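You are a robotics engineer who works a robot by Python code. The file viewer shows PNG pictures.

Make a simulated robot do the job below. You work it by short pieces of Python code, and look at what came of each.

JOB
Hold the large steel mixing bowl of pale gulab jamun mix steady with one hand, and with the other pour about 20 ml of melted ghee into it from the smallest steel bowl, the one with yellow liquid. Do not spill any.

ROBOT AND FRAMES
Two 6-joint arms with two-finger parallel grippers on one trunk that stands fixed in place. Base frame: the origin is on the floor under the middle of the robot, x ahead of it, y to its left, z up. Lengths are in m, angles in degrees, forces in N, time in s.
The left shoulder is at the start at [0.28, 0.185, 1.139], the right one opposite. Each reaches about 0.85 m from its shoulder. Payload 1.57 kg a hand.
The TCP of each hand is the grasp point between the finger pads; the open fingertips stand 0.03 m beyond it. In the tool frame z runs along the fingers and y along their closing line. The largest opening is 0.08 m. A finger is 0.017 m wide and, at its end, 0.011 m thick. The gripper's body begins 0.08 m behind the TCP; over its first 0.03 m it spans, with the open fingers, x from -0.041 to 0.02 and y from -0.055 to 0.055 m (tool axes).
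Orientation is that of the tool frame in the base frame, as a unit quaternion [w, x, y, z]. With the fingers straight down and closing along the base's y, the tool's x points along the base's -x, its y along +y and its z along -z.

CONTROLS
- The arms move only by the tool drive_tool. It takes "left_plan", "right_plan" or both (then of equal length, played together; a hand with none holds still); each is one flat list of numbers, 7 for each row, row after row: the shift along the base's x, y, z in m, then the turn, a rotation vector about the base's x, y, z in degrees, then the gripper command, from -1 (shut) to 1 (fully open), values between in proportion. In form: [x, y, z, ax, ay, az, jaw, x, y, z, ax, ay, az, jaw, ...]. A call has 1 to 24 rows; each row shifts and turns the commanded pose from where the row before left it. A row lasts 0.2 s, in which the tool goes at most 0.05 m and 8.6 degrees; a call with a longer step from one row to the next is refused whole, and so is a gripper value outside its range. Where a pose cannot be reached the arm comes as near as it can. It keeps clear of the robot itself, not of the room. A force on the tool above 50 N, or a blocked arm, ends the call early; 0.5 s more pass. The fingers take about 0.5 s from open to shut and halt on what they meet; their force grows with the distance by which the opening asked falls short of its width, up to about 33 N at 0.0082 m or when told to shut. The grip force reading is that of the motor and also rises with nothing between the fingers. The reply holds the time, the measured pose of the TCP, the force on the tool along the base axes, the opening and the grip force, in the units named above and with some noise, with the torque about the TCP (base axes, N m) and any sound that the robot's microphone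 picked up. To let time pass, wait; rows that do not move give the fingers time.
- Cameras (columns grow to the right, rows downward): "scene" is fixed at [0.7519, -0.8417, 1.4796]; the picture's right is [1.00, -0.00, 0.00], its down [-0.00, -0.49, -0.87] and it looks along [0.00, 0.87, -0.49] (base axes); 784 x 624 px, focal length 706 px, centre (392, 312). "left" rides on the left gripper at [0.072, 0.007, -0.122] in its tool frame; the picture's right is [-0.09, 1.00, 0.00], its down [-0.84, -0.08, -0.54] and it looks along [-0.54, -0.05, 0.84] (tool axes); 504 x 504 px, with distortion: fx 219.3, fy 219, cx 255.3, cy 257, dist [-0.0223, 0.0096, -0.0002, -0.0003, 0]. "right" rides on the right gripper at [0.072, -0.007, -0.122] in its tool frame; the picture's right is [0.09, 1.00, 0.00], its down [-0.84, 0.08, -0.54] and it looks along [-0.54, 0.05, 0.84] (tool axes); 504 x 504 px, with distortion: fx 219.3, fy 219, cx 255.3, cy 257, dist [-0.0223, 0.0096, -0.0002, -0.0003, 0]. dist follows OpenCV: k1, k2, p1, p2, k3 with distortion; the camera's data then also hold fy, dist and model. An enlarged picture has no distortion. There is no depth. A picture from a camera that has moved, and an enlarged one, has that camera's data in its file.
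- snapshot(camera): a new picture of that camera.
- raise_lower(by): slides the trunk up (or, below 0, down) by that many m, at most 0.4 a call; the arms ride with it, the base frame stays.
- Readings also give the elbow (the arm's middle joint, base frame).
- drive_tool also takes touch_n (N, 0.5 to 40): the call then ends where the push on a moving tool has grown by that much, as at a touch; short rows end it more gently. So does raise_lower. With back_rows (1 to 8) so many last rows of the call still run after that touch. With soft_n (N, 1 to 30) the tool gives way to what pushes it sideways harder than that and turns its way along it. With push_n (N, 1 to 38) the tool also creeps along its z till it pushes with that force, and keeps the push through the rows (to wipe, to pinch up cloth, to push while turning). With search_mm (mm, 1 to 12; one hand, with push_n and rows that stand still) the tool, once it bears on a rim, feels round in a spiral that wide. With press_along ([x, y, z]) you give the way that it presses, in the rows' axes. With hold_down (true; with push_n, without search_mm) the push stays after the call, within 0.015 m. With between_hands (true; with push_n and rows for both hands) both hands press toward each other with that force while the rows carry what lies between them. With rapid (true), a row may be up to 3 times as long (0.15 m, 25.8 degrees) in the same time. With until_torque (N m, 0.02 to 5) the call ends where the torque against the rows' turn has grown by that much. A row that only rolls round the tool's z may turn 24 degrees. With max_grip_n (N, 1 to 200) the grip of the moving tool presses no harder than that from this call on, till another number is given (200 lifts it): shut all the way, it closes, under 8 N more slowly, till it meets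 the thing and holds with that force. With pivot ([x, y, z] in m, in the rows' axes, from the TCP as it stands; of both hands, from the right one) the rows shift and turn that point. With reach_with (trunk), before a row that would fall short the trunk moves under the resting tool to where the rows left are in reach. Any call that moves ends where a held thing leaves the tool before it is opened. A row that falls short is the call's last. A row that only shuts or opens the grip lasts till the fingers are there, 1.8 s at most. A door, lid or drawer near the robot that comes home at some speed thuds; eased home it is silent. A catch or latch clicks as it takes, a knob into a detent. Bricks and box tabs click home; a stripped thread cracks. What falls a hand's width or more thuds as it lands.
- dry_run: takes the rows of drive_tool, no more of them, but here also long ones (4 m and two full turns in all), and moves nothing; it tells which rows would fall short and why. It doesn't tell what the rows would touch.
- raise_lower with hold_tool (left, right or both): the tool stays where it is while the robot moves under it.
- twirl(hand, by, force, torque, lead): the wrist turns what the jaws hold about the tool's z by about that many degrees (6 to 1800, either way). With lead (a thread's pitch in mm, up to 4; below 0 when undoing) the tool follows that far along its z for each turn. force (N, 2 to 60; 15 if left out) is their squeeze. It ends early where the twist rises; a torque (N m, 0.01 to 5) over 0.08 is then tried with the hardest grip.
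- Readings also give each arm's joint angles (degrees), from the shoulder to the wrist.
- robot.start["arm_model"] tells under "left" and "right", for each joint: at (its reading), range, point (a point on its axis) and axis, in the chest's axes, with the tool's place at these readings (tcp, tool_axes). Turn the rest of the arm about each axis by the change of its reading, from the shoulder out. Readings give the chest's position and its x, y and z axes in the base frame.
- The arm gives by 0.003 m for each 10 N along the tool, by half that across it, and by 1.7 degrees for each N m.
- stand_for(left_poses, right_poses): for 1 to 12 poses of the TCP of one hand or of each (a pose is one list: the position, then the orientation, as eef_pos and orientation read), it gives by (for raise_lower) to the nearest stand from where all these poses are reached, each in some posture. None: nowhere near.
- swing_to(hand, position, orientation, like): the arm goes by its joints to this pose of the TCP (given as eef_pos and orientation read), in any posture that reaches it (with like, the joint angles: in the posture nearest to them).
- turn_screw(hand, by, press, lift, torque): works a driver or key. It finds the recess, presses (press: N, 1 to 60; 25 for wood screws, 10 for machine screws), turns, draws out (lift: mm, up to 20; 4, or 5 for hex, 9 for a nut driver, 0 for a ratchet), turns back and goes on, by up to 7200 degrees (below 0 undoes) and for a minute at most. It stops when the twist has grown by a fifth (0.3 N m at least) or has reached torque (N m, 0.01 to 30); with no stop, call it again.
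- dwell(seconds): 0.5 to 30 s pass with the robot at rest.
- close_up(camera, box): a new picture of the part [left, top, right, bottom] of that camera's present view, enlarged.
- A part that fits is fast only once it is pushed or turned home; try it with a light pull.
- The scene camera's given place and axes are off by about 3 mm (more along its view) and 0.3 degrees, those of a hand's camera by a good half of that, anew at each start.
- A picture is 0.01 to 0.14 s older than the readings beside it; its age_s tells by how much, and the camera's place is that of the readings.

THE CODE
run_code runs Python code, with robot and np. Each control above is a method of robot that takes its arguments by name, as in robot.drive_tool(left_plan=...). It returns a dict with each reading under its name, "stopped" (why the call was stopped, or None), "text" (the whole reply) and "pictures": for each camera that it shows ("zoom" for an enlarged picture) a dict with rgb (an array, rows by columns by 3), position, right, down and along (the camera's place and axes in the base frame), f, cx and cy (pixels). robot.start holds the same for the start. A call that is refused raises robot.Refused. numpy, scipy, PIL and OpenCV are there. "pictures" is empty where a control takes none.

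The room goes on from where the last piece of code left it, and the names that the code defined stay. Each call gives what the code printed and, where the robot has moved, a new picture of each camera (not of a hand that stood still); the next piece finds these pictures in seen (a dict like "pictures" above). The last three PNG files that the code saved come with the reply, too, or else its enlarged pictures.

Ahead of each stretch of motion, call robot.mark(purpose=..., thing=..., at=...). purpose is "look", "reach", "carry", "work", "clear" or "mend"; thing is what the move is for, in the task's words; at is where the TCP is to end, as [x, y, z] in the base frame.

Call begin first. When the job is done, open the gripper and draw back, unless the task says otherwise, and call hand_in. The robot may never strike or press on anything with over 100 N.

Request:
begin()

```text
The code runs in /workdir/runs/start0.
time: 0.0
left_eef_pos: [0.5737, 0.1612, 1.2514]
left_orientation: [0.001, 0.0, 1.0, 0.0]
left_ft_force: [-0.2, -0.4, -0.1]
left_moment: [-0.01, 0.04, -0.01]
left_gripper_width: 0.0797
left_gripper_force: 0.1
left_joint angles: [-4.5, -5.9, 0.0, 101.5, 0.0, 84.4, 4.5]
left_elbow: [0.2784, 0.1839, 1.4688]
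right_eef_pos: [0.5068, -0.3378, 1.2484]
right_orientation: [0.0, 0.0, 1.0, 0.0]
right_ft_force: [-0.4, -0.1, -0.4]
right_moment: [0.01, 0.0, 0.01]
right_gripper_width: 0.0802
right_gripper_force: 0.0
right_joint angles: [33.9, -9.7, 0.0, 106.0, 0.0, 83.7, -33.9]
right_elbow: [0.2635, -0.1716, 1.4664]
trunk travel left (down, up): [-0.734, 0.256]
chest position: [0.2812, 0.0004, 1.1391]
chest axes: [[1.0, 0.0, -0.0001], [0.0, 1.0, 0.0], [0.0001, 0.0, 1.0]]
at 0 s; pictures: scene, right, left
```

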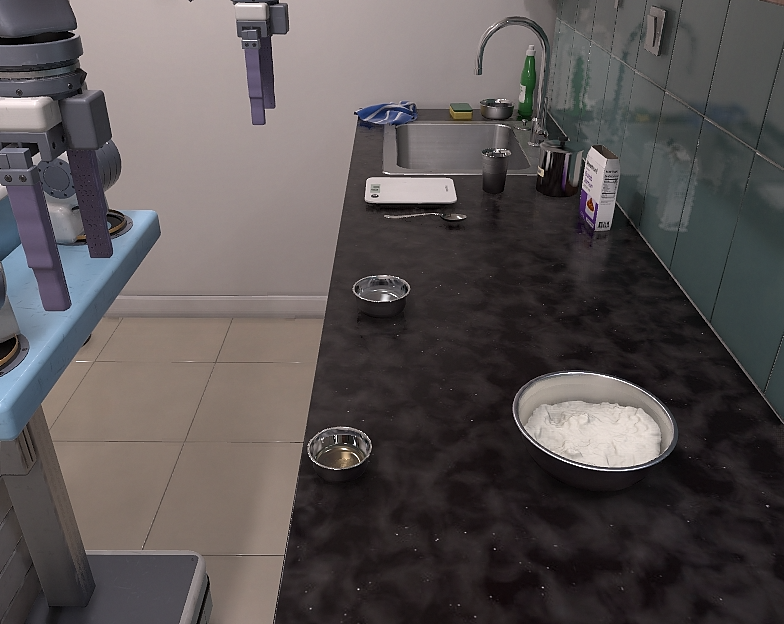

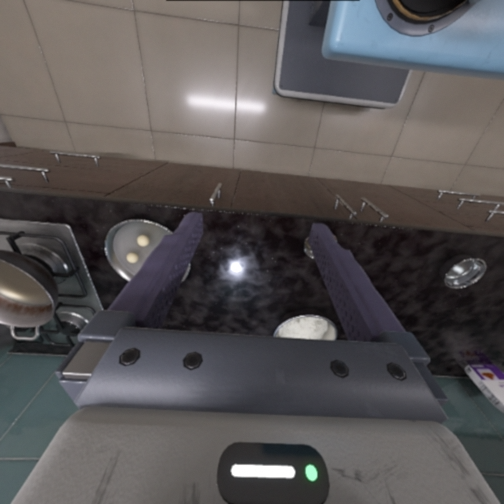

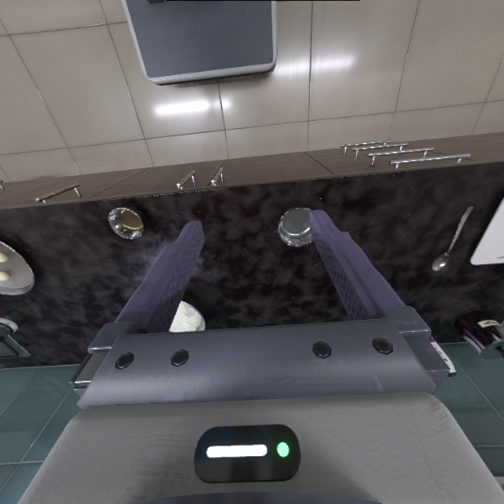

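```python
from PIL import Image
import json
print({k:(v if k not in('pictures',) else None) for k,v in robot.start.items()})
for c,p in robot.start['pictures'].items():
    print(c,{k:v for k,v in p.items() if k!='rgb'})
z1=robot.close_up(camera='scene',box=[285,405,395,495])['pictures']['zoom']
z2=robot.close_up(camera='scene',box=[490,345,700,510])['pictures']['zoom']
z3=robot.close_up(camera='scene',box=[325,250,435,340])['pictures']['zoom']
for i,z in enumerate([z1,z2,z3]):
    Image.fromarray(z['rgb']).save(f'z{i}.png'); print(z['rgb'].shape,{k:v for k,v in z.items() if k!='rgb'})
```

```text
{'stopped': None, 'text': 'time: 0.0\nleft_eef_pos: [0.5737, 0.1612, 1.2514]\nleft_orientation: [0.001, 0.0, 1.0, 0.0]\nleft_ft_force: [-0.2, -0.4, -0.1]\nleft_moment: [-0.01, 0.04, -0.01]\nleft_gripper_width: 0.0797\nleft_gripper_force: 0.1\nleft_joint angles: [-4.5, -5.9, 0.0, 101.5, 0.0, 84.4, 4.5]\nleft_elbow: [0.2784, 0.1839, 1.4688]\nright_eef_pos: [0.5068, -0.3378, 1.2484]\nright_orientation: [0.0, 0.0, 1.0, 0.0]\nright_ft_force: [-0.4, -0.1, -0.4]\nright_moment: [0.01, 0.0, 0.01]\nright_gripper_width: 0.0802\nright_gripper_force: 0.0\nright_joint angles: [33.9, -9.7, 0.0, 106.0, 0.0, 83.7, -33.9]\nright_elbow: [0.2635, -0.1716, 1.4664]\ntrunk travel left (down, up): [-0.734, 0.256]\nchest position: [0.2812, 0.0004, 1.1391]\nchest axes: [[1.0, 0.0, -0.0001], [0.0, 1.0, 0.0], [0.0001, 0.0, 1.0]]', 'time': 0.0, 'left_eef_pos': [0.5737, 0.1612, 1.2514], 'left_orientation': [0.001, 0.0, 1.0, 0.0], 'left_ft_force': [-0.2, -0.4, -0.1], 'left_moment': [-0.01, 0.04, -0.01], 'left_gripper_width': 0.0797, 'left_gripper_force': 0.1, 'left_joint angles': [-4.5, -5.9, 0.0, 101.5, 0.0, 84.4, 4.5], 'left_elbow': [0.2784, 0.1839, 1.4688], 'right_eef_pos': [0.5068, -0.3378, 1.2484], 'right_orientation':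 [0.0, 0.0, 1.0, 0.0], 'right_ft_force': [-0.4, -0.1, -0.4], 'right_moment': [0.01, 0.0, 0.01], 'right_gripper_width': 0.0802, 'right_gripper_force': 0.0, 'right_joint angles': [33.9, -9.7, 0.0, 106.0, 0.0, 83.7, -33.9], 'right_elbow': [0.2635, -0.1716, 1.4664], 'trunk travel left (down, up)': [-0.734, 0.256], 'chest position': [0.2812, 0.0004, 1.1391], 'chest axes': [[1.0, 0.0, -0.0001], [0.0, 1.0, 0.0], [0.0001, 0.0, 1.0]], 'pictures': None, 'arm_model': {'left': {'at': [-4.5, -5.94, 0.0, 101.54, 0.0, 84.38, 4.5], 'range': [[-112.0, 112.0], [-18.0, 155.0], [0.0, 0.0], [2.0, 147.0], [-164.0, 164.0], [-115.0, 115.0], [-172.0, 172.0]], 'point': [[-0.0001, 0.185, -0.0999], [-0.0001, 0.185, 0.0001], [-0.0102, 0.1858, 0.0982], [0.0012, 0.1849, 0.3306], [0.0972, 0.1774, 0.3568], [0.2938, 0.1619, 0.3375], [0.2938, 0.1619, 0.2675]], 'axis': [[-0.0001, 0.0, 1.0], [0.0785, 0.9969, 0.0], [0.0, 0.0, 0.0], [0.0785, 0.9969, 0.0], [-0.9922, 0.0781, 0.0976], [0.0785, 0.9969, 0.0], [-0.0003, 0.0, 1.0]], 'slides': [False, False, False, False, False, False, False], 'tcp': [0.2939, 0.1619, 0.1125], 'tool_axes': [[-1.0, 0.0, -0.0003], [0.0, 1.0, 0.0], [0.0003, 0.0, -1.0]]}, 'right': {'at': [33.91, -9.68, 0.0, 105.98, -0.01, 83.69, -33.91], 'range': [[-112.0, 112.0], [-18.0, 155.0], [0.0, 0.0], [2.0, 147.0], [-164.0, 164.0], [-115.0, 115.0], [-172.0, 172.0]], 'point': [[-0.0001, -0.185, -0.0999], [-0.0001, -0.185, 0.0001], [-0.0138, -0.1757, 0.0973], [-0.0169, -0.1737, 0.33], [0.0632, -0.2276, 0.355], [0.2267, -0.3375, 0.3333], [0.2267, -0.3375, 0.2633]], 'axis': [[0.0001, 0.0, -1.0], [0.5579, 0.8299, 0.0], [0.0, 0.0, 0.0], [0.5579, 0.8299, 0.0], [0.8249, -0.5546, -0.1098], [0.5579, 0.8299, -0.0001], [0.0, -0.0001, -1.0]], 'slides': [False, False, False, False, False, False, False], 'tcp': [0.2267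, -0.3375, 0.1083], 'tool_axes': [[-1.0, 0.0001, 0.0], [0.0001, 1.0, -0.0001], [0.0, -0.0001, -1.0]]}}}
scene {'position': array([ 0.7519, -0.8417,  1.4796]), 'right': array([ 1.e+00, -7.e-04,  0.e+00]), 'down': array([-3.000e-04, -4.923e-01, -8.704e-01]), 'along': array([ 6.000e-04,  8.704e-01, -4.923e-01]), 'f': 706.4, 'cx': 392.0, 'cy': 312.0, 'age_s': 0.113}
right {'position': array([ 0.4358, -0.3427,  1.371 ]), 'right': array([-9.350e-02,  9.957e-01, -3.000e-04]), 'down': array([0.8367, 0.0788, 0.542 ]), 'along': array([ 0.5397,  0.0504, -0.8403]), 'f': 219.3, 'cx': 255.3, 'cy': 257.0, 'fy': 219.0, 'dist': array([-0.0223,  0.0096, -0.0002, -0.0003,  0.    ]), 'model': 'radial', 'age_s': 0.096}
left {'position': array([0.502 , 0.1697, 1.374 ]), 'right': array([9.180e-02, 9.957e-01, 9.000e-04]), 'down': array([ 0.8364, -0.0776,  0.5426]), 'along': array([ 0.5404, -0.0491, -0.84  ]), 'f': 219.3, 'cx': 255.3, 'cy': 257.0, 'fy': 219.0, 'dist': array([-0.0223,  0.0096, -0.0002, -0.0003,  0.    ]), 'model': 'radial', 'age_s': 0.122}
(624, 784, 3) {'position': array([ 0.7519, -0.8417,  1.4796]), 'right': array([ 1.e+00, -7.e-04,  0.e+00]), 'down': array([-3.000e-04, -4.923e-01, -8.704e-01]), 'along': array([ 6.000e-04,  8.704e-01, -4.923e-01]), 'f': 4897.6, 'cx': 752.5, 'cy': -644.8, 'age_s': 0.113}
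(624, 784, 3) {'position': array([ 0.7519, -0.8417,  1.4796]), 'right': array([ 1.e+00, -7.e-04,  0.e+00]), 'down': array([-3.000e-04, -4.923e-01, -8.704e-01]), 'along': array([ 6.000e-04,  8.704e-01, -4.923e-01]), 'f': 2637.2, 'cx': -365.9, 'cy': -119.2, 'age_s': 0.113}
(624, 784, 3) {'position': array([ 0.7519, -0.8417,  1.4796]), 'right': array([ 1.e+00, -7.e-04,  0.e+00]), 'down': array([-3.000e-04, -4.923e-01, -8.704e-01]), 'along': array([ 6.000e-04,  8.704e-01, -4.923e-01]), 'f': 4897.6, 'cx': 475.2, 'cy': 429.9, 'age_s': 0.113}
at 0 s; pictures: z0.png, z1.png, z2.png
```

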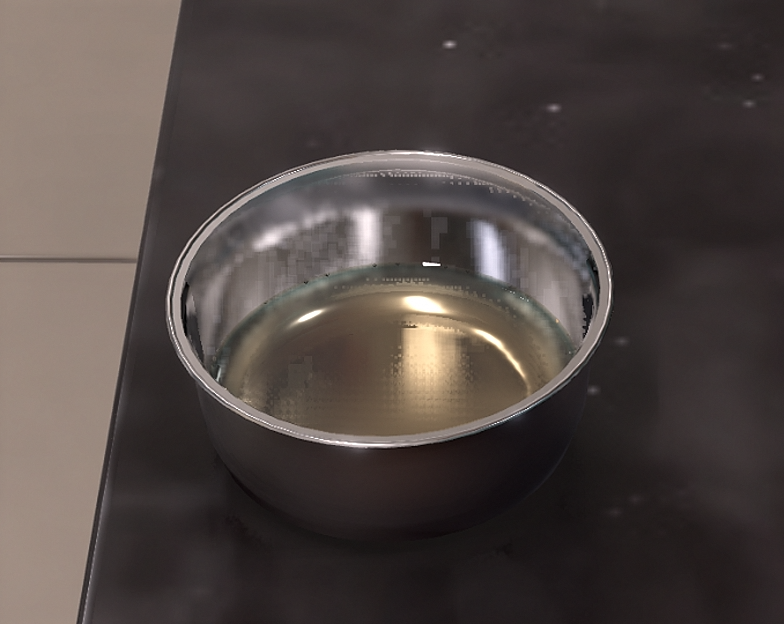

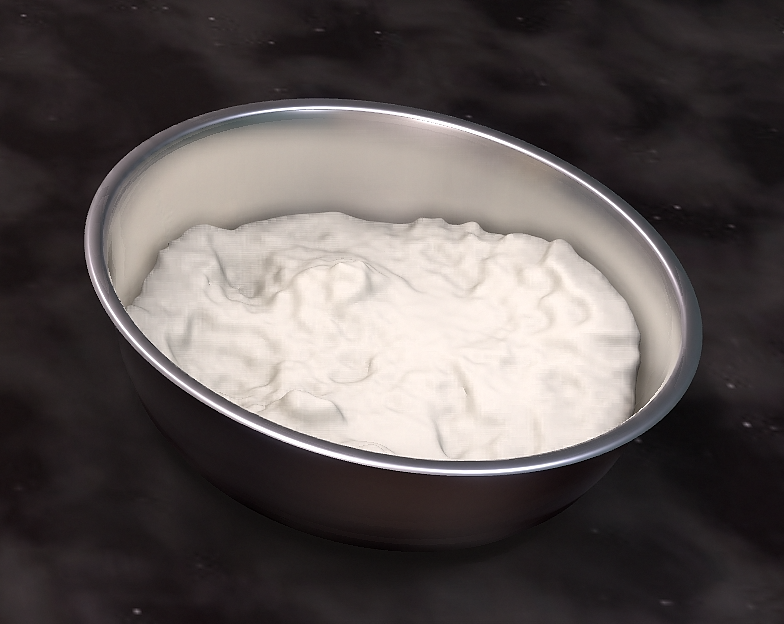

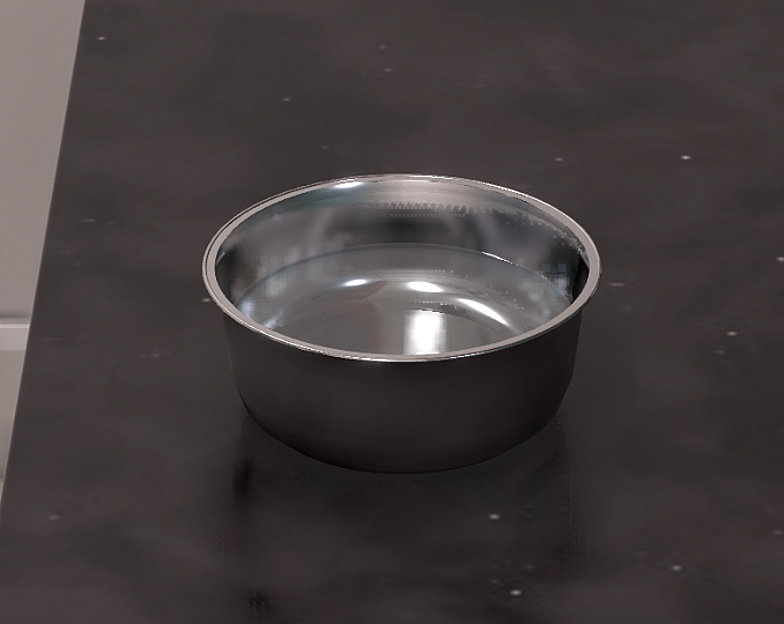

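```python
zl=robot.close_up(camera='left',box=[85,180,170,265])['pictures']['zoom']
zl2=robot.close_up(camera='left',box=[255,185,340,270])['pictures']['zoom']
zr=robot.close_up(camera='right',box=[262,275,352,365])['pictures']['zoom']
for i,z in enumerate([zl,zl2,zr]):
    Image.fromarray(z['rgb']).save(f'h{i}.png'); print(z['rgb'].shape,{k:v for k,v in z.items() if k!='rgb'})
```

```text
(504, 504, 3) {'position': array([0.502 , 0.1697, 1.374 ]), 'right': array([9.180e-02, 9.957e-01, 9.000e-04]), 'down': array([ 0.8364, -0.0776,  0.5426]), 'along': array([ 0.5404, -0.0491, -0.84  ]), 'f': 1278.0, 'cx': 1002.6, 'cy': 455.3, 'age_s': 0.122}
(504, 504, 3) {'position': array([0.502 , 0.1697, 1.374 ]), 'right': array([9.180e-02, 9.957e-01, 9.000e-04]), 'down': array([ 0.8364, -0.0776,  0.5426]), 'along': array([ 0.5404, -0.0491, -0.84  ]), 'f': 1291.6, 'cx': 2.1, 'cy': 426.9, 'age_s': 0.122}
(504, 504, 3) {'position': array([ 0.4358, -0.3427,  1.371 ]), 'right': array([-9.350e-02,  9.957e-01, -3.000e-04]), 'down': array([0.8367, 0.0788, 0.542 ]), 'along': array([ 0.5397,  0.0504, -0.8403]), 'f': 1213.4, 'cx': -36.5, 'cy': -99.8, 'age_s': 0.096}
at 0 s; pictures: h0.png, h1.png, h2.png
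```

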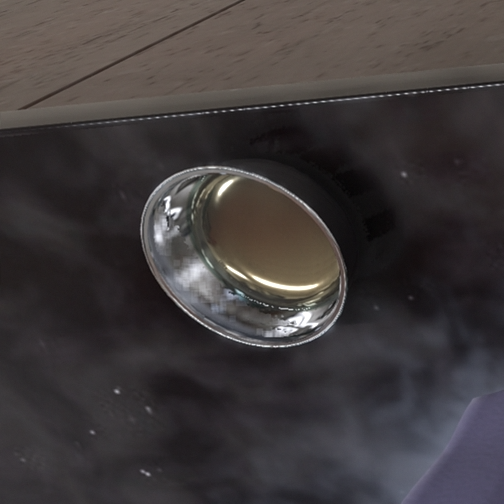

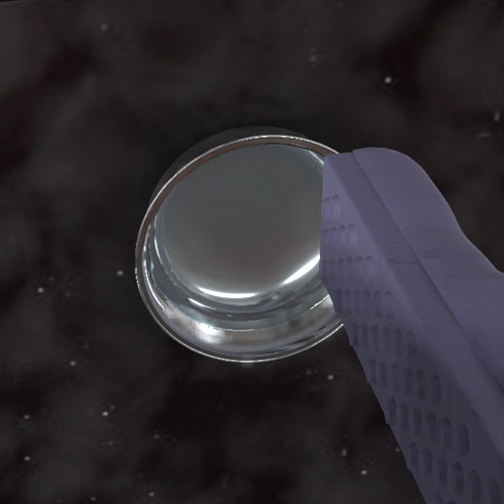

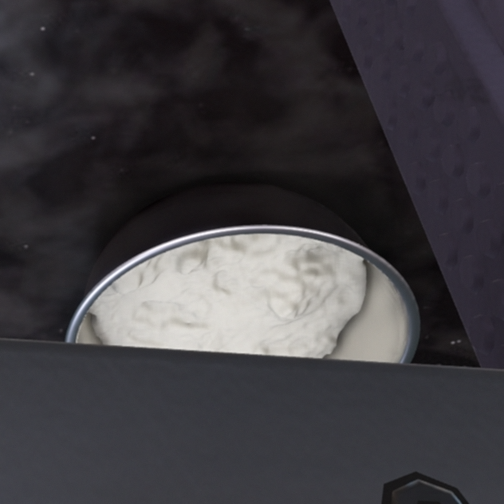

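```python
from scipy.optimize import least_squares
from PIL import ImageDraw
import cv2
def ray(c,u,v):
    if 'dist' in c:
        K=np.array([[c['f'],0,c['cx']],[0,c['fy'],c['cy']],[0,0,1]])
        x,y=cv2.undistortPoints(np.array([[[u,v]]],float),K,np.array(c['dist'],float))[0,0]
    else:
        x,y=(u-c['cx'])/c['f'],(v-c['cy'])/c['f']
    d=np.array(c['along'])+x*np.array(c['right'])+y*np.array(c['down'])
    return d/np.linalg.norm(d)
def onz(c,u,v,z):
    d=ray(c,u,v);p=np.array(c['position']);return p+d*(z-p[2])/d[2]
def proj(c,P):
    P=np.atleast_2d(P)-np.array(c['position'])
    X=np.stack([P@c['right'],P@c['down'],P@c['along']],1)
    if 'dist' in c:
        K=np.array([[c['f'],0,c['cx']],[0,c['fy'],c['cy']],[0,0,1]])
        return cv2.projectPoints(X,np.zeros(3),np.zeros(3),K,np.array(c['dist'],float))[0][:,0]
    return np.stack([c['cx']+c['f']*X[:,0]/X[:,2],c['cy']+c['f']*X[:,1]/X[:,2]],1)
def fit(obs,x0):
    def res(x):
        return np.array([np.hypot(*(onz(c,u,v,x[2])[:2]-x[:2]))-x[3] for c,pts in obs for u,v in pts])
    r=least_squares(res,x0);return r.x,np.round(r.fun*1000,1)
gs=[(167,305),(175,270),(220,209),(300,166),(410,150),(500,165),(580,215),(612,285),(595,350),(540,405),(460,437),(370,447),(280,433),(210,393),(178,350)]
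gl=[(139,225),(150,192),(180,171),(215,165),(270,180),(320,220),(347,275),(338,320),(310,341),(275,347),(220,335),(170,299),(146,260)]
print(fit([(z1,gs),(zl,gl)],[0.7,-0.2,0.95,0.04]))
bs=[(85,245),(100,185),(160,130),(240,104),(320,98),(420,109),(520,140),(620,198),(680,262),(702,335),(685,395),(640,438),(560,466),(470,476),(380,468),(280,440),(190,392),(130,339),(95,290)]
br=[(66,340),(80,305),(120,266),(180,238),(260,225),(330,234),(385,260),(415,298),(420,330),(412,360)]
print(fit([(z2,bs),(zr,br)],[0.95,-0.2,0.98,0.09]))
ws=[(202,270),(230,220),(300,187),(400,173),(500,185),(570,218),(601,268),(575,313),(500,349),(400,362),(300,348),(230,315)]
wl=[(135,265),(150,200),(200,152),(260,134),(320,145),(340,325),(300,352),(245,362),(190,348),(150,312)]
print(fit([(z3,ws),(zl2,wl)],[0.75,0.1,0.95,0.04]))
```

```text
(array([ 0.68717477, -0.15495942,  0.89659464,  0.04022212]), array([ 0.1,  0. ,  0.5,  0.7,  0.5,  0.3, -0.4, -0.4,  0. ,  0.7,  0.4,
        0.4,  0.5,  0.1, -0.1, -0.2, -0.2, -0.5, -0.3, -0.5, -0.7, -0. ,
        0.3, -0.2, -0.5, -0.2, -0.1, -0.5]))
(array([ 1.00670216, -0.13138482,  0.92789994,  0.10072575]), array([ 0.3,  0.6,  1.5,  1.2,  0.6, -0.2, -1.1, -1.5, -1. , -0.6,  0.7,
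        1.7,  1.1,  1.6,  1.6,  1.3,  0.3, -0.3,  0.6, -1.6, -1.5, -1.5,
       -1.7, -1.4, -1.3, -0.5, -0.1,  0.3,  0.8]))
(array([0.731786  , 0.25221559, 0.90851157, 0.05005329]), array([-2.2, -1.2,  0.3,  2. ,  2.6,  2.2,  2.5,  2.1,  1.6,  0.7, -1.3,
       -2.3,  0.1,  2. ,  2.2,  1.3, -0.5, -3.9, -2.8, -2.6, -2.1, -0.9]))
at 0 s; pictures: none, as the robot has not moved
```

```python
def avgzoom(cam,box,n=6):
    zs=[robot.close_up(camera=cam,box=box)['pictures']['zoom'] for _ in range(n)]
    z=dict(zs[-1]); z['rgb']=np.mean([q['rgb'].astype(float) for q in zs],0); return z
def bright(z,lo=10,hi=90,s=1):
    im=np.clip((z['rgb'].astype(float)-lo)/(hi-lo),0,1)*255
    im=Image.fromarray(im.astype(np.uint8))
    return im.resize((int(im.width*s),int(im.height*s)),Image.LANCZOS) if s!=1 else im
g1=avgzoom('scene',[300,420,380,490],4)
bright(g1,15,80).save('a0.png')
b1=avgzoom('scene',[490,345,700,510],4)
bright(b1,10,60).save('a1.png')
g2=avgzoom('left',[102,200,152,250],4)
bright(g2,15,110,1.5).save('a2.png')
for z in (g1,b1,g2): print({k:v for k,v in z.items() if k!='rgb'})
```

```text
{'position': array([ 0.7519, -0.8417,  1.4796]), 'right': array([ 1.e+00, -7.e-04,  0.e+00]), 'down': array([-3.000e-04, -4.923e-01, -8.704e-01]), 'along': array([ 6.000e-04,  8.704e-01, -4.923e-01]), 'f': 6296.9, 'cx': 855.5, 'cy': -962.7, 'age_s': 0.113}
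{'position': array([ 0.7519, -0.8417,  1.4796]), 'right': array([ 1.e+00, -7.e-04,  0.e+00]), 'down': array([-3.000e-04, -4.923e-01, -8.704e-01]), 'along': array([ 6.000e-04,  8.704e-01, -4.923e-01]), 'f': 2637.2, 'cx': -365.9, 'cy': -119.2, 'age_s': 0.113}
{'position': array([0.502 , 0.1697, 1.374 ]), 'right': array([9.180e-02, 9.957e-01, 9.000e-04]), 'down': array([ 0.8364, -0.0776,  0.5426]), 'along': array([ 0.5404, -0.0491, -0.84  ]), 'f': 2170.0, 'cx': 1529.8, 'cy': 571.4, 'age_s': 0.122}
at 0 s; pictures: a0.png, a1.png, a2.png
```

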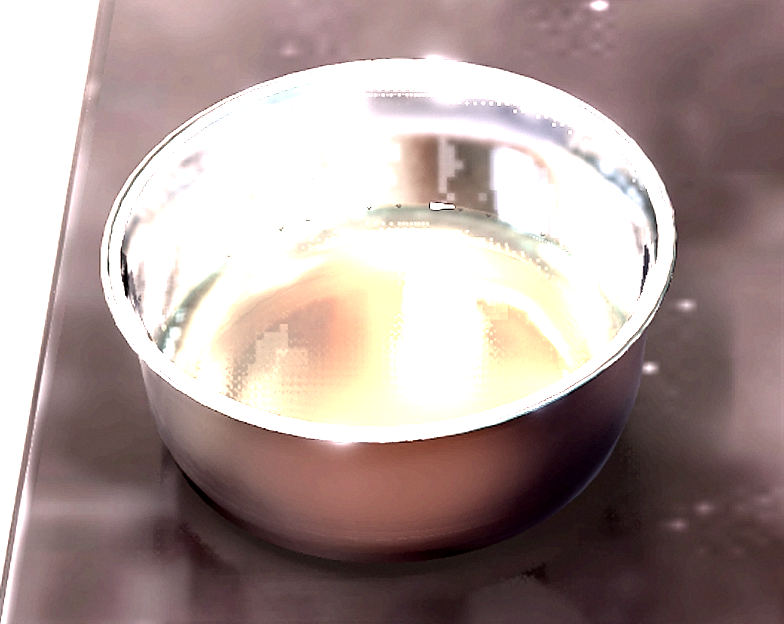

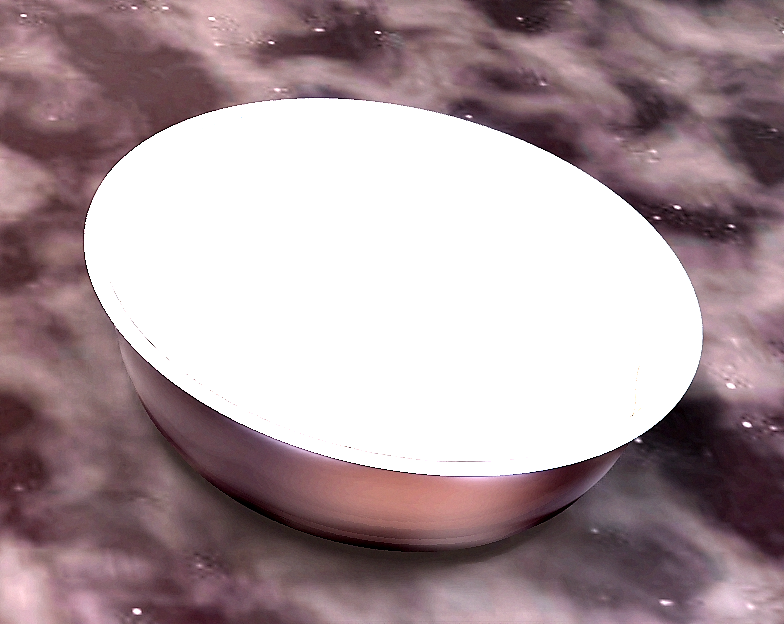

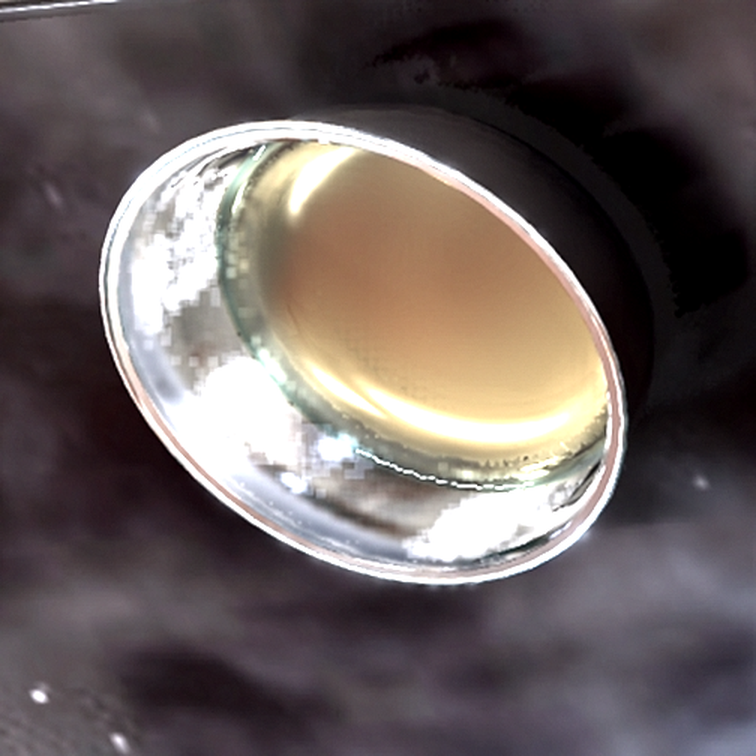

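```python
def fitz(c,pts,z,x0):
    def res(x): return np.array([np.hypot(*(onz(c,u,v,z)[:2]-x[:2]))-x[2] for u,v in pts])
    r=least_squares(res,x0);return r.x,np.round(r.fun*1000,2)
ZR=0.8966
rim1=[(101,262),(110,212),(150,151),(220,100),(300,70),(400,57),(500,69),(580,103),(650,168),(677,240),(660,311),(600,376),(520,420),(440,438),(360,443),(270,428),(190,393),(130,342)]
cg,rr=fitz(g1,rim1,ZR,[0.687,-0.155,0.04]);print(cg,rr)
sil=[(140,362),(147,395),(158,432),(180,468),(215,503),(260,533),(320,555),(385,562),(450,555),(520,530),(570,497),(610,455),(632,408),(641,370),(645,340)]
for d in np.arange(0.004,0.042,0.002):
    rs=[np.hypot(*(onz(g1,u,v,ZR-d)[:2]-cg[:2])) for u,v in sil]
    print(round(d*1000),np.round(np.array(rs)*1000,1))
print('liquid')
liq=[(230,256),(281,229),(309,220),(369,208),(398,206),(466,209),(489,216),(543,236),(160,340)]
for d in np.arange(0.018,0.030,0.001):
    print(round(d*1000),np.round([1000*np.hypot(*(onz(g1,u,v,ZR-d)[:2]-cg[:2])) for u,v in liq],1))
print('big')
cb,rr=fitz(z2,bs,0.928,[1,-0.13,0.1]);print(cb,rr)
silb=[(119,345),(135,392),(170,443),(230,495),(300,530),(370,548),(430,551),(490,543),(550,517),(595,484),(620,454)]
for d in np.arange(0.005,0.08,0.005):
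    print(round(d*1000),np.round([1000*np.hypot(*(onz(z2,u,v,0.928-d)[:2]-cb[:2])) for u,v in silb],1))
print('edge')
S=robot.start['pictures']
for z in (0.85,0.86,0.87):
    print(z,onz(z1,182,0,z),onz(z1,78,620,z),onz(zl,0,130,z),onz(zl,503,80,z),onz(S['right'],260,214,z))
```

```text
[ 0.68694907 -0.15496131  0.0406876 ] [-0.33 -0.14  0.17  0.48  0.61  0.57  0.12 -0.72 -1.11 -0.35  0.25  0.46
  0.84  0.36  0.28 -0.28 -0.7  -0.51]
4 [39.  41.6 45.3 48.8 52.4 55.8 58.5 59.6 59.3 57.3 54.3 50.5 45.7 42.
 39.5]
6 [38.2 40.4 43.8 47.1 50.5 53.8 56.3 57.4 57.2 55.2 52.4 48.7 44.2 40.8
 38.6]
8 [37.4 39.4 42.4 45.5 48.7 51.8 54.2 55.3 55.  53.2 50.4 47.  42.8 39.7
 37.7]
10 [36.9 38.4 41.1 43.9 46.9 49.8 52.1 53.1 52.9 51.1 48.5 45.3 41.4 38.6
 37. ]
12 [36.4 37.6 39.9 42.4 45.1 47.8 50.1 51.  50.8 49.1 46.7 43.7 40.1 37.7
 36.4]
14 [36.1 36.9 38.8 40.9 43.3 45.9 48.  48.9 48.7 47.1 44.8 42.1 38.9 36.9
 36. ]
16 [36.  36.3 37.8 39.6 41.6 43.9 45.9 46.7 46.5 45.  43.  40.6 37.8 36.2
 35.7]
18 [35.9 35.8 36.9 38.2 40.  42.  43.8 44.6 44.4 43.  41.2 39.2 36.9 35.7
 35.6]
20 [36.1 35.5 36.1 37.  38.4 40.1 41.7 42.4 42.3 41.1 39.5 37.8 36.  35.3
 35.5]
22 [36.4 35.3 35.4 35.9 36.8 38.3 39.7 40.3 40.2 39.1 37.8 36.5 35.2 35.
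 35.7]
24 [36.8 35.3 34.9 34.9 35.4 36.5 37.6 38.1 38.  37.2 36.1 35.3 34.6 34.9
 36. ]
26 [37.3 35.4 34.5 34.  34.  34.7 35.6 36.  35.9 35.2 34.5 34.2 34.1 34.9
 36.4]
28 [38.  35.7 34.2 33.2 32.7 33.  33.6 33.9 33.8 33.4 33.  33.2 33.7 35.1
 37. ]
30 [38.8 36.1 34.1 32.5 31.4 31.3 31.6 31.7 31.7 31.5 31.6 32.4 33.5 35.4
 37.7]
32 [39.7 36.6 34.2 32.  30.3 29.7 29.6 29.6 29.6 29.7 30.2 31.6 33.5 35.8
 38.5]
34 [40.8 37.3 34.3 31.6 29.4 28.2 27.7 27.4 27.5 28.  29.  31.  33.6 36.4
 39.4]
36 [41.9 38.1 34.7 31.4 28.5 26.8 25.7 25.3 25.4 26.3 27.8 30.6 33.8 37.2
 40.4]
38 [43.1 39.  35.1 31.4 27.8 25.4 23.9 23.2 23.4 24.6 26.8 30.3 34.2 38.
 41.6]
40 [44.5 40.  35.8 31.5 27.3 24.2 22.  21.  21.3 23.1 26.  30.2 34.7 39.
 42.8]
42 [45.8 41.1 36.5 31.7 27.  23.1 20.3 18.9 19.3 21.7 25.3 30.2 35.4 40.
 44.1]
liquid
18 [30.9 30.2 29.8 29.5 29.4 30.  29.7 30.3 33.3]
19 [31.8 31.3 30.9 30.6 30.6 31.1 30.8 31.2 33.5]
20 [32.6 32.3 32.  31.8 31.8 32.2 31.8 32.  33.7]
21 [33.5 33.4 33.2 33.  33.  33.3 32.9 32.9 34. ]
22 [34.4 34.4 34.3 34.2 34.2 34.5 34.  33.8 34.3]
23 [35.3 35.5 35.4 35.4 35.4 35.6 35.1 34.8 34.6]
24 [36.2 36.6 36.6 36.6 36.6 36.7 36.2 35.7 35. ]
25 [37.1 37.7 37.7 37.8 37.8 37.9 37.3 36.6 35.4]
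26 [38.1 38.8 38.8 39.  39.  39.  38.4 37.6 35.9]
27 [39.  39.9 40.  40.2 40.2 40.2 39.5 38.6 36.3]
28 [40.  41.  41.1 41.4 41.4 41.3 40.6 39.6 36.8]
29 [41.  42.1 42.3 42.6 42.6 42.5 41.7 40.6 37.4]
big
[ 1.00608043 -0.13202335  0.10109451] [-0.57 -0.05  1.15  1.18  0.68  0.08 -0.68 -1.16 -0.81 -0.65  0.45  1.25
  0.42  0.66  0.58  0.17 -0.89 -1.42 -0.39]
5 [101.1 109.9 119.  127.4 131.6 132.1 129.7 125.1 116.2 107.4 100.6]
10 [ 97.8 105.7 114.1 122.  126.  126.6 124.3 119.9 111.4 103.4  97.4]
15 [ 94.9 101.7 109.2 116.7 120.5 121.  118.8 114.7 106.8  99.5  94.4]
20 [ 92.2  97.9 104.5 111.4 114.9 115.4 113.4 109.6 102.3  96.   91.8]
25 [ 90.   94.3  99.9 106.1 109.4 109.9 108.  104.6  97.9  92.6  89.5]
30 [ 88.1  91.   95.5 100.8 103.8 104.3 102.6  99.6  93.7  89.6  87.6]
35 [86.6 88.  91.2 95.7 98.3 98.8 97.3 94.7 89.7 86.9 86.1]
40 [85.6 85.3 87.  90.5 92.7 93.2 92.  89.9 86.  84.5 85.1]
45 [85.  82.9 83.1 85.5 87.2 87.7 86.7 85.2 82.4 82.6 84.5]
50 [84.9 80.9 79.4 80.5 81.7 82.1 81.5 80.6 79.2 81.  84.4]
55 [85.2 79.4 76.  75.6 76.2 76.6 76.3 76.2 76.3 79.9 84.7]
60 [85.9 78.3 72.9 70.8 70.7 71.1 71.2 72.  73.7 79.2 85.5]
65 [87.2 77.6 70.2 66.2 65.2 65.5 66.2 68.  71.5 79.  86.7]
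70 [88.8 77.4 67.8 61.8 59.7 60.  61.3 64.3 69.8 79.2 88.4]
75 [90.8 77.7 65.9 57.5 54.3 54.6 56.5 60.9 68.5 79.9 90.4]
edge
0.85 [ 0.63163765 -0.00588961  0.85      ] [ 0.63143942 -0.18902551  0.85      ] [ 0.63877189 -0.26418256  0.85      ] [ 0.63770233 -0.0481173   0.85      ] [ 0.64120861 -0.3117283   0.85      ]
0.86 [ 0.63354779 -0.01916487  0.86      ] [ 0.63335271 -0.19939201  0.86      ] [ 0.63616174 -0.25590235  0.86      ] [ 0.63511259 -0.04396048  0.86      ] [ 0.63726602 -0.31232277  0.86      ]
0.87 [ 0.63545793 -0.03244013  0.87      ] [ 0.635266  -0.2097585  0.87     ] [ 0.63355159 -0.24762215  0.87      ] [ 0.63252285 -0.03980366  0.87      ] [ 0.63332344 -0.31291723  0.87      ]
at 0 s; pictures: none, as the robot has not moved
```

```python
from scipy.spatial.transform import Rotation as Ro, Slerp
AM=robot.start['arm_model']; CH=np.array([0.2812,0.0004,1.1391])
def fk(h,q,ch=None,pts=False):
    ch=CH if ch is None else ch
    m=AM[h];R=np.eye(3);t=np.zeros(3);P=[]
    for i in range(7):
        a=np.array(m['axis'][i]);p=np.array(m['point'][i])
        P.append(R@p+t+ch)
        if np.linalg.norm(a)<.5: continue
        r=Ro.from_rotvec(a/np.linalg.norm(a)*np.radians(q[i]-m['at'][i])).as_matrix()
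        t=t+R@(p-r@p);R=R@r
    pos=R@np.array(m['tcp'])+t+ch; Rt=R@np.array(m['tool_axes']).T
    return (pos,Rt,P) if pts else (pos,Rt)
IDX=[0,1,3,4,5,6]
def ik(h,pos,R,q0,ch=None,bound=True):
    rg=np.array(AM[h]['range'])[IDX]
    def f(x):
        q=np.zeros(7);q[IDX]=x;p,r=fk(h,q,ch)
        return np.r_[(p-pos)*1000,np.degrees(Ro.from_matrix(r@R.T).as_rotvec())*3]
    x0=np.array(q0,float)[IDX]
    if bound: s=least_squares(f,np.clip(x0,rg[:,0]+.01,rg[:,1]-.01),bounds=(rg[:,0],rg[:,1]))
    else: s=least_squares(f,x0)
    q=np.zeros(7);q[IDX]=s.x;return q,np.linalg.norm(s.fun)
def toolR(head,down):  # camera on top, closing line level
    h,d=np.radians([head,down])
    z=np.array([np.cos(h)*np.cos(d),np.sin(h)*np.cos(d),-np.sin(d)])
    x=np.array([np.cos(h)*np.sin(d),np.sin(h)*np.sin(d),np.cos(d)])
    return np.stack([x,np.cross(z,x),z],1)
def quat(R):
    q=Ro.from_matrix(R).as_quat();return [q[3],q[0],q[1],q[2]]
def q2R(q): return Ro.from_quat([q[1],q[2],q[3],q[0]]).as_matrix()
def tilt(pdir,th):
    p=np.array([np.cos(np.radians(pdir)),np.sin(np.radians(pdir)),0])
    return Ro.from_rotvec(np.cross([0,0,1],p)*np.radians(th)).as_matrix(),p
np.set_printoptions(suppress=True,precision=4,linewidth=170)
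G=np.array([0.687,-0.155,0.882])
for chz in (1.139,1.05):
  ch=np.array([0.2812,0.0004,chz])
  for head in (0,20,40,60):
    R=toolR(head,12);pos=G-0.018*R[:,2]
    for q0 in ([0,50,0,120,0,-80,160],[0,50,0,120,0,-80,-160],[0,50,0,120,150,80,0],[0,50,0,120,-150,80,0]):
        q,e=ik('right',pos,R,q0,ch)
        if e<1: print(chz,head,np.round(q),round(e,1))
print('pour')
for head,pd in ((15,-25),(25,-15),(5,-35)):
  for th in (0,30,50,70,80):
    T,p=tilt(pd,th);R0=toolR(head,12);lip=np.array([1.0,-0.135,0.97 if th<40 else 0.955])
    pos=lip+T@(-0.04*p+[0,0,-0.015]-0.018*R0[:,2]);R=T@R0
    for q0 in ([0,50,0,80,0,-40,160],[0,50,0,80,0,-40,-160],[0,50,0,80,120,40,0],[0,50,0,80,-120,40,0]):
        q,e=ik('right',pos,R,q0,np.array([0.2812,0.0004,1.139]))
        if e<1: print(head,pd,th,pos,np.round(q),round(e,1))
```

```text
1.139 20 [  16.   75.    0.  140.  -37. -106.  160.] 0.0
1.139 20 [ 16.  75.   0. 140. 143. 106. -20.] 0.0
1.139 40 [ 29.  70.   0. 130. -66. -86. 162.] 0.0
1.139 40 [ 29.  70.   0. 130. 114.  86. -18.] 0.0
1.139 60 [ 32.  69.   0. 115.  89.  78.  -4.] 0.0
1.05 40 [ 29.  52.   0. 140. -67. -82. 169.] 0.0
1.05 40 [ 29.  52.   0. 140. 113.  82. -11.] 0.0
1.05 60 [ 32.  53.   0. 124.  88.  78.   4.] 0.0
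pour
15 -25 0 [ 0.9467 -0.1227  0.9587] [ -1.  62.   0.  95. 163.  56.   7.] 0.0
15 -25 30 [ 0.9481 -0.1233  0.987 ] [   2.   52.    0.   88.  -59.  -25. -116.] 0.0
15 -25 30 [ 0.9481 -0.1233  0.987 ] [  2.  52.   0.  88. 121.  25.  64.] 0.0
15 -25 30 [ 0.9481 -0.1233  0.987 ] [   2.   52.    0.   88.  -59.  -25. -116.] 0.0
15 -25 50 [ 0.9562 -0.1271  0.9887] [  4.  57.   0.  69.  61.  33. 135.] 0.0
15 -25 50 [ 0.9562 -0.1271  0.9887] [   4.   57.    0.   69. -119.  -33.  -45.] 0.0
15 -25 50 [ 0.9562 -0.1271  0.9887] [  4.  57.   0.  69.  61.  33. 135.] 0.0
15 -25 50 [ 0.9562 -0.1271  0.9887] [   4.   57.    0.   69. -119.  -33.  -45.] 0.0
15 -25 70 [ 0.969  -0.1331  1.0014] [   7.   75.    0.   25. -141.  -67.   -4.] 0.0
15 -25 70 [ 0.969  -0.1331  1.0014] [   7.   75.    0.   25. -141.  -67.   -4.] 0.0
25 -15 0 [ 0.9454 -0.1321  0.9587] [   5.   64.    0.   91.  -36.  -57. -165.] 0.0
25 -15 0 [ 0.9454 -0.1321  0.9587] [  5.  64.   0.  91. 144.  57.  15.] 0.0
25 -15 30 [ 0.9469 -0.1325  0.987 ] [ 6. 55.  0. 82. 99. 33. 77.] 0.0
25 -15 30 [ 0.9469 -0.1325  0.987 ] [   6.   55.    0.   82.  -81.  -33. -103.] 0.0
25 -15 30 [ 0.9469 -0.1325  0.987 ] [ 6. 55.  0. 82. 99. 33. 77.] 0.0
25 -15 30 [ 0.9469 -0.1325  0.987 ] [   6.   55.    0.   82.  -81.  -33. -103.] 0.0
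25 -15 50 [ 0.9555 -0.1348  0.9887] [  7.  61.   0.  60.  56.  44. 133.] 0.0
25 -15 50 [ 0.9555 -0.1348  0.9887] [   7.   61.    0.   60. -124.  -44.  -47.] 0.0
25 -15 50 [ 0.9555 -0.1348  0.9887] [  7.  61.   0.  60.  56.  44. 133.] 0.0
25 -15 50 [ 0.9555 -0.1348  0.9887] [   7.   61.    0.   60. -124.  -44.  -47.] 0.0
5 -35 30 [ 0.951  -0.1145  0.987 ] [  -3.   51.    0.   90.  -29.  -19. -136.] 0.0
5 -35 30 [ 0.951  -0.1145  0.987 ] [ -3.  51.   0.  90. 151.  19.  44.] 0.0
5 -35 50 [ 0.9583 -0.1196  0.9887] [  1.  54.   0.  75.  64.  22. 140.] 0.0
5 -35 50 [ 0.9583 -0.1196  0.9887] [   1.   54.    0.   75. -116.  -22.  -40.] 0.0
5 -35 50 [ 0.9583 -0.1196  0.9887] [  1.  54.   0.  75.  64.  22. 140.] 0.0
5 -35 50 [ 0.9583 -0.1196  0.9887] [   1.   54.    0.   75. -116.  -22.  -40.] 0.0
5 -35 70 [ 0.9699 -0.1277  1.0014] [   5.   65.    0.   45. -139.  -52.   -2.] 0.0
5 -35 70 [ 0.9699 -0.1277  1.0014] [   5.   65.    0.   45. -139.  -52.   -2.] 0.0
at 0 s; pictures: none, as the robot has not moved
```

```python
f1=robot.close_up(camera='scene',box=[0,60,300,330])['pictures']['zoom']
f2=robot.close_up(camera='scene',box=[180,0,350,135])['pictures']['zoom']
for nm,f,p in (('f1',f1,robot.start['right_eef_pos']),('f2',f2,robot.start['left_eef_pos'])):
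    im=Image.fromarray(f['rgb']);d=ImageDraw.Draw(im)
    for dz in (-0.03,-0.02,-0.01,0,0.02,0.04,0.08):
        for dx in (-0.0085,0.0085):
            for dy in (0.04,):
                u,v=proj(f,np.array(p)+[dx,dy,dz])[0];d.ellipse([u-2,v-2,u+2,v+2],fill='red' if dz else 'yellow')
    im.save(nm+'.png')
```

```text
at 0 s; pictures: f1.png, f2.png
```

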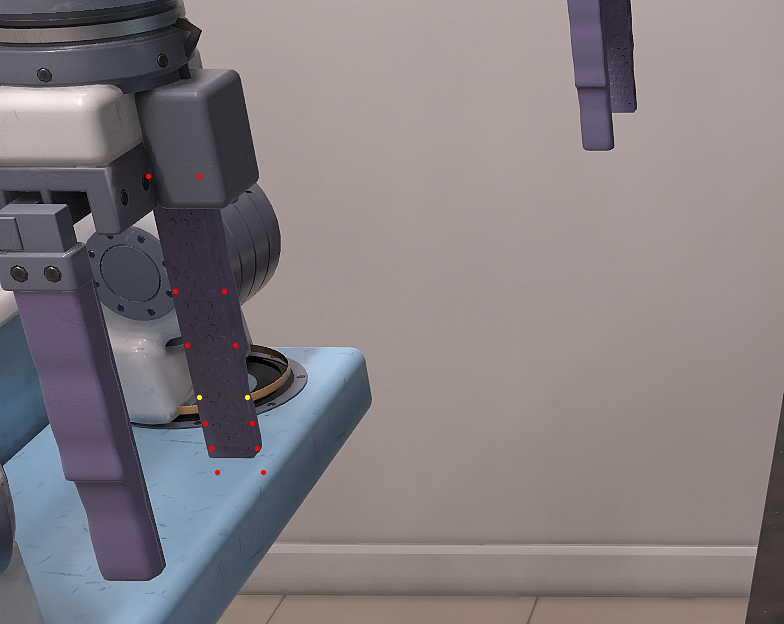

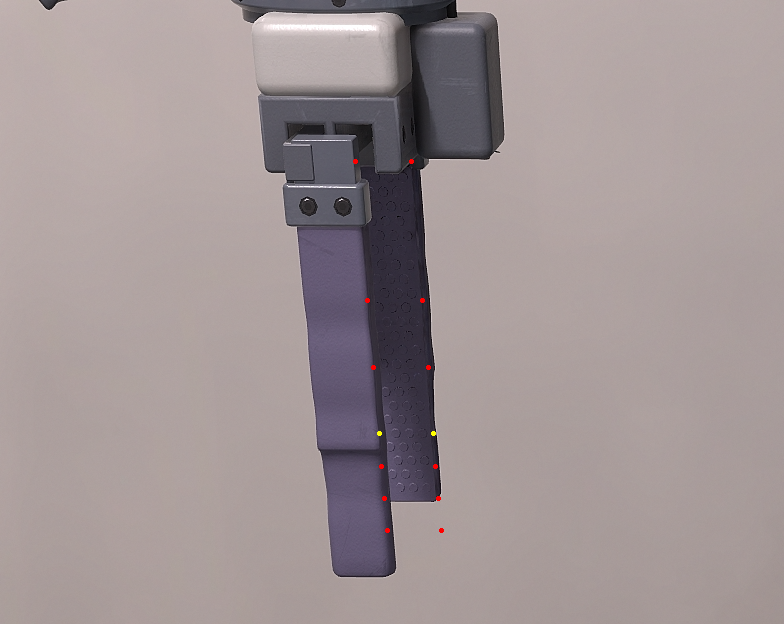

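```python
def onplane(c,u,v,p0,n):
    d=ray(c,u,v);p=np.array(c['position']);return p+d*((np.array(p0)-p)@n)/(d@n)
pl=np.array(robot.start['left_eef_pos']);pr=np.array(robot.start['right_eef_pos'])
for uv in ((325,157),(321,275)): print(onplane(zl2,*uv,pl+[0,0.04,0],np.array([0,1.,0]))-pl)
for uv in ((209,458),(255,458)): print(onplane(f1,*uv,pr+[0,0.04,0],np.array([0,1.,0]))-pr)
for uv in ((436,501),): print(onplane(f2,*uv,pl+[0,0.04,0],np.array([0,1.,0]))-pl)
fr=robot.close_up(camera='right',box=[170,170,350,350])['pictures']['zoom']
im=bright(fr,0,200,1.5);d=ImageDraw.Draw(im)
for dz in (-0.03,-0.02,-0.01,0):
    for dx in (-0.0085,0.0085):
        for dy in (0.04,-0.04):
            u,v=proj(fr,pr+[dx,dy,dz])[0]*1.5;d.ellipse([u-2,v-2,u+2,v+2],fill='red' if dz else 'yellow')
im.save('fr.png')

BC=np.array([1.0065,-0.1315,0.928])
def leftpose(al,radlean,tanlean,deep,r=0.097,C=None):
    C=BC if C is None else C
    a=np.radians(al);out=np.array([np.cos(a),np.sin(a),0]);t=np.array([np.sin(a),-np.cos(a),0])
    dn=-out*np.sin(np.radians(radlean))+np.array([0,0,-1])*np.cos(np.radians(radlean))
    z=dn*np.cos(np.radians(tanlean))+t*np.sin(np.radians(tanlean))
    y=np.cross(dn,t);y*=np.sign(y@out)
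    R=np.stack([np.cross(y,z),y,z],1)
    return C+r*out+z*(deep-0.03),R
qL0=robot.start['left_joint angles'];qR0=robot.start['right_joint angles']
for al,rl,tl in ((90,15,50),(100,15,45),(105,15,42),(110,15,40)):
    p,R=leftpose(al,rl,tl,0.024);q,e=ik('left',p,R,[-10,50,0,50,0,30,0]);print(al,p,R[:,2],np.round(q),round(e,2))
def line(p0,R0,p1,R1,n,ease=True):
    s=np.arange(1,n+1)/n
    if ease:
        v=np.minimum(1,np.minimum(np.arange(1,n+1),np.arange(n,0,-1))/3.);s=np.cumsum(v)/v.sum()
    rv=Ro.from_matrix(R1@R0.T).as_rotvec()
    return [(p0+(p1-p0)*k,Ro.from_rotvec(rv*k).as_matrix()@R0) for k in s]
RG=toolR(30,10);hd=np.array([np.cos(np.radians(30)),np.sin(np.radians(30)),0])
pre=G-0.062*hd+[0,0,0.05]
R0=q2R(robot.start['right_orientation'])
print(np.degrees(Ro.from_matrix(RG@R0.T).magnitude()))
q=qR0
for p,R in line(pr,R0,pre,RG,24):
    q,e=ik('right',p,R,q);print(p,R[:,2],np.round(q),round(e,1))
```

```text
[-0.015   0.04   -0.0164]
[-0.0006  0.04   -0.0157]
[-0.0102  0.04   -0.0239]
[ 0.0067  0.04   -0.0239]
[ 0.0076  0.04   -0.0208]
90 [ 1.0019 -0.0335  0.9317] [ 0.766  -0.1664 -0.6209] [-18.  71.   0.  56. -64.   5.  87.] 0.0
100 [ 0.9853 -0.0356  0.9321] [ 0.7281 -0.0574 -0.683 ] [-21.  69.   0.  56. -52.  15.  84.] 0.0
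105 [ 0.9772 -0.0377  0.9323] [ 0.6961 -0.0126 -0.7178] [-22.  69.   0.  54. -46.  21.  81.] 0.0
110 [ 0.9693 -0.0406  0.9324] [ 0.6718  0.0335 -0.7399] [-24.  69.   0.  53. -44.  25.  84.] 0.0
157.12874035970202
[ 0.5087 -0.3355  1.2436] [-0.0066  0.0264 -0.9996] [ 34.  -9.   0. 106.   1.  84. -33.] 0.0
[ 0.5126 -0.3309  1.234 ] [-0.0174  0.0798 -0.9967] [ 35.  -7.   0. 106.   3.  84. -30.] 0.0
[ 0.5183 -0.324   1.2196] [-0.0271  0.1603 -0.9867] [ 36.  -5.   0. 107.   7.  84. -26.] 0.0
[ 0.5241 -0.3171  1.2053] [-0.029   0.2403 -0.9703] [ 37.  -2.   0. 108.  10.  84. -22.] 0.0
[ 0.5298 -0.3102  1.1909] [-0.0229  0.3185 -0.9476] [ 38.  -0.   0. 110.  14.  83. -19.] 0.0
[ 0.5356 -0.3033  1.1765] [-0.0092  0.3938 -0.9191] [ 39.   2.   0. 111.  18.  82. -16.] 0.0
[ 0.5413 -0.2964  1.1621] [ 0.0122  0.465  -0.8852] [ 40.   5.   0. 113.  22.  81. -14.] 0.0
[ 0.5471 -0.2895  1.1477] [ 0.0408  0.531  -0.8464] [ 41.   7.   0. 115.  26.  80. -12.] 0.0
[ 0.5528 -0.2826  1.1333] [ 0.0762  0.5907 -0.8033] [ 42.   9.   0. 117.  30.  78. -10.] 0.0
[ 0.5586 -0.2757  1.119 ] [ 0.1178  0.6432 -0.7566] [ 43.  12.   0. 119.  34.  77.  -9.] 0.0
[ 0.5643 -0.2688  1.1046] [ 0.165   0.6878 -0.7069] [ 44.  14.   0. 122.  39.  75.  -8.] 0.0
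[ 0.5701 -0.2619  1.0902] [ 0.217   0.7236 -0.6552] [ 45.  17.   0. 124.  44.  73.  -8.] 0.0
[ 0.5758 -0.255   1.0758] [ 0.2732  0.7502 -0.6021] [ 46.  20.   0. 127.  49.  72.  -9.] 0.0
[ 0.5816 -0.2481  1.0614] [ 0.3325  0.7672 -0.5485] [ 46.  23.   0. 130.  55.  70. -10.] 0.0
[ 0.5873 -0.2412  1.0471] [ 0.394   0.7742 -0.4953] [ 47.  27.   0. 132.  61.  69. -12.] 0.0
[ 0.5931 -0.2343  1.0327] [ 0.4569  0.7712 -0.4432] [ 47.  30.   0. 135.  68.  69. -14.] 0.0
[ 0.5988 -0.2274  1.0183] [ 0.5201  0.7583 -0.3931] [ 47.  35.   0. 137.  74.  69. -17.] 0.0
[ 0.6046 -0.2205  1.0039] [ 0.5826  0.7355 -0.3457] [ 46.  39.   0. 139.  81.  70. -20.] 0.0
[ 0.6103 -0.2136  0.9895] [ 0.6436  0.7033 -0.3018] [ 45.  44.   0. 141.  89.  72. -23.] 0.0
[ 0.6161 -0.2067  0.9751] [ 0.7019  0.6623 -0.2621] [ 44.  49.   0. 143.  96.  76. -26.] 0.0
[ 0.6218 -0.1998  0.9608] [ 0.7568  0.6129 -0.2271] [ 42.  55.   0. 144. 103.  80. -28.] 0.0
[ 0.6276 -0.1929  0.9464] [ 0.8074  0.556  -0.1975] [ 39.  61.   0. 145. 110.  87. -29.] 0.0
[ 0.6314 -0.1883  0.9368] [ 0.8383  0.5143 -0.1809] [ 36.  64.   0. 145. 114.  91. -28.] 0.0
[ 0.6333 -0.186   0.932 ] [ 0.8529  0.4924 -0.1736] [ 35.  66.   0. 145. 117.  94. -28.] 0.0
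at 0 s; pictures: fr.png
```

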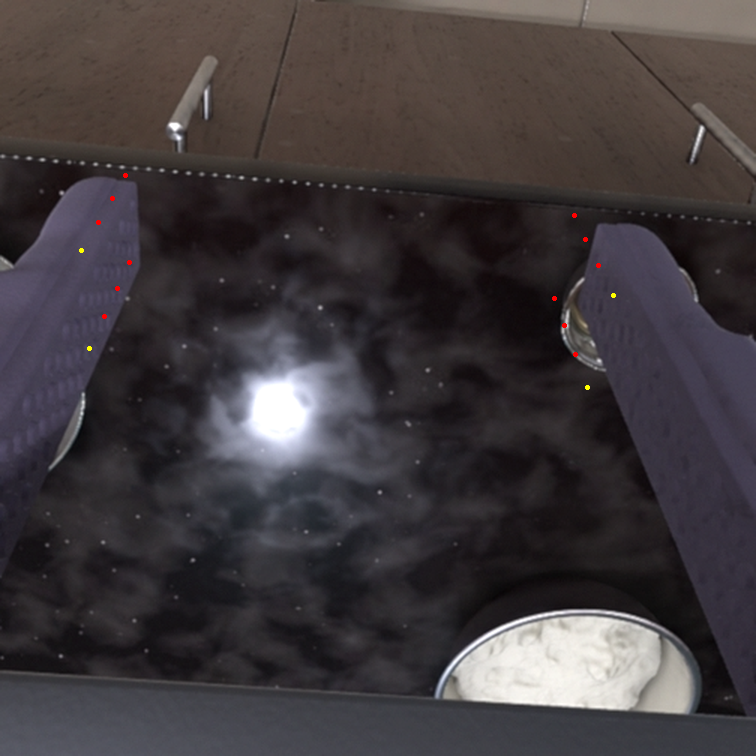

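```python
cmd={'left':(pl.copy(),q2R(robot.start['left_orientation'])),'right':(pr.copy(),q2R(robot.start['right_orientation']))}
jaw={'left':1.,'right':1.}
def rows(h,path,j=None):
    p0,R0=cmd[h];out=[]
    js=[jaw[h]]*len(path) if j is None else (list(j) if np.ndim(j) else [j]*len(path))
    for (p,R),g in zip(path,js):
        out+=list(p-p0)+list(np.degrees(Ro.from_matrix(R@R0.T).as_rotvec()))+[g];p0,R0=p,R
    return [float(x) for x in out]
def go(L=None,Rr=None,jl=None,jr=None,dry=False,quiet=False,**kw):
    global last
    a={}
    if L is not None:a['left_plan']=rows('left',L,jl)
    if Rr is not None:a['right_plan']=rows('right',Rr,jr)
    if dry:
        r=robot.dry_run(**a);print(r['text']);return r
    r=robot.drive_tool(**a,**kw);last=r
    for h,P in (('left',L),('right',Rr)):
        if P is not None:
            cmd[h]=P[-1];jaw[h]=a[h+'_plan'][-1]
            if r['stopped']: cmd[h]=(np.array(r[h+'_eef_pos']),q2R(r[h+'_orientation']))
    if not quiet: print(r['text'])
    return r
HEAD=34;RG=toolR(HEAD,10);hd=np.array([np.cos(np.radians(HEAD)),np.sin(np.radians(HEAD)),0])
pre=G-0.062*hd+[0,0,0.03]
pL,RL=leftpose(103,15,42,0.028)
preL=pL-0.06*RL[:,2]
PR=line(*cmd['right'],pre,RG,24);PL=line(*cmd['left'],preL,RL,24)
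for h,P,q in (('right',PR,qR0),('left',PL,qL0)):
    for i,(p,R) in enumerate(P):
        q,e=ik(h,p,R,q)
        if i%4==3: print(h,p,np.round(q),round(e,1))
go(PL,PR,jl=np.linspace(1,0,24),dry=True);
```

```text
right [ 0.5244 -0.3176  1.2025] [ 36.  -2.   0. 108.  10.  84. -23.] 0.0
right [ 0.5478 -0.2907  1.1414] [ 41.   8.   0. 115.  25.  80. -12.] 0.0
right [ 0.5712 -0.2637  1.0802] [ 44.  19.   0. 123.  43.  73.  -9.] 0.0
right [ 0.5946 -0.2368  1.019 ] [ 46.  34.   0. 132.  65.  69. -14.] 0.0
right [ 0.618  -0.2099  0.9579] [ 44.  52.   0. 138.  92.  75. -24.] 0.0
right [ 0.6356 -0.1897  0.912 ] [ 37.  69.   0. 139. 111.  90. -26.] 0.0
left [0.6239 0.1345 1.2134] [ -8.  -1.   0. 104.   0.  71.  11.] 0.0
left [0.6908 0.0989 1.1627] [-12.   8.   0. 105.  -1.  53.  18.] 0.0
left [0.7576 0.0633 1.112 ] [-16.  19.   0. 102.  -5.  37.  28.] 0.0
left [0.8245 0.0276 1.0612] [-19.  31.   0.  96. -15.  24.  43.] 0.0
left [ 0.8914 -0.008   1.0105] [-21.  45.   0.  84. -38.  17.  70.] 0.0
left [ 0.9416 -0.0347  0.9725] [-23.  57.   0.  71. -56.  16.  91.] 0.0
every row is in reach
at 0 s; pictures: scene
```

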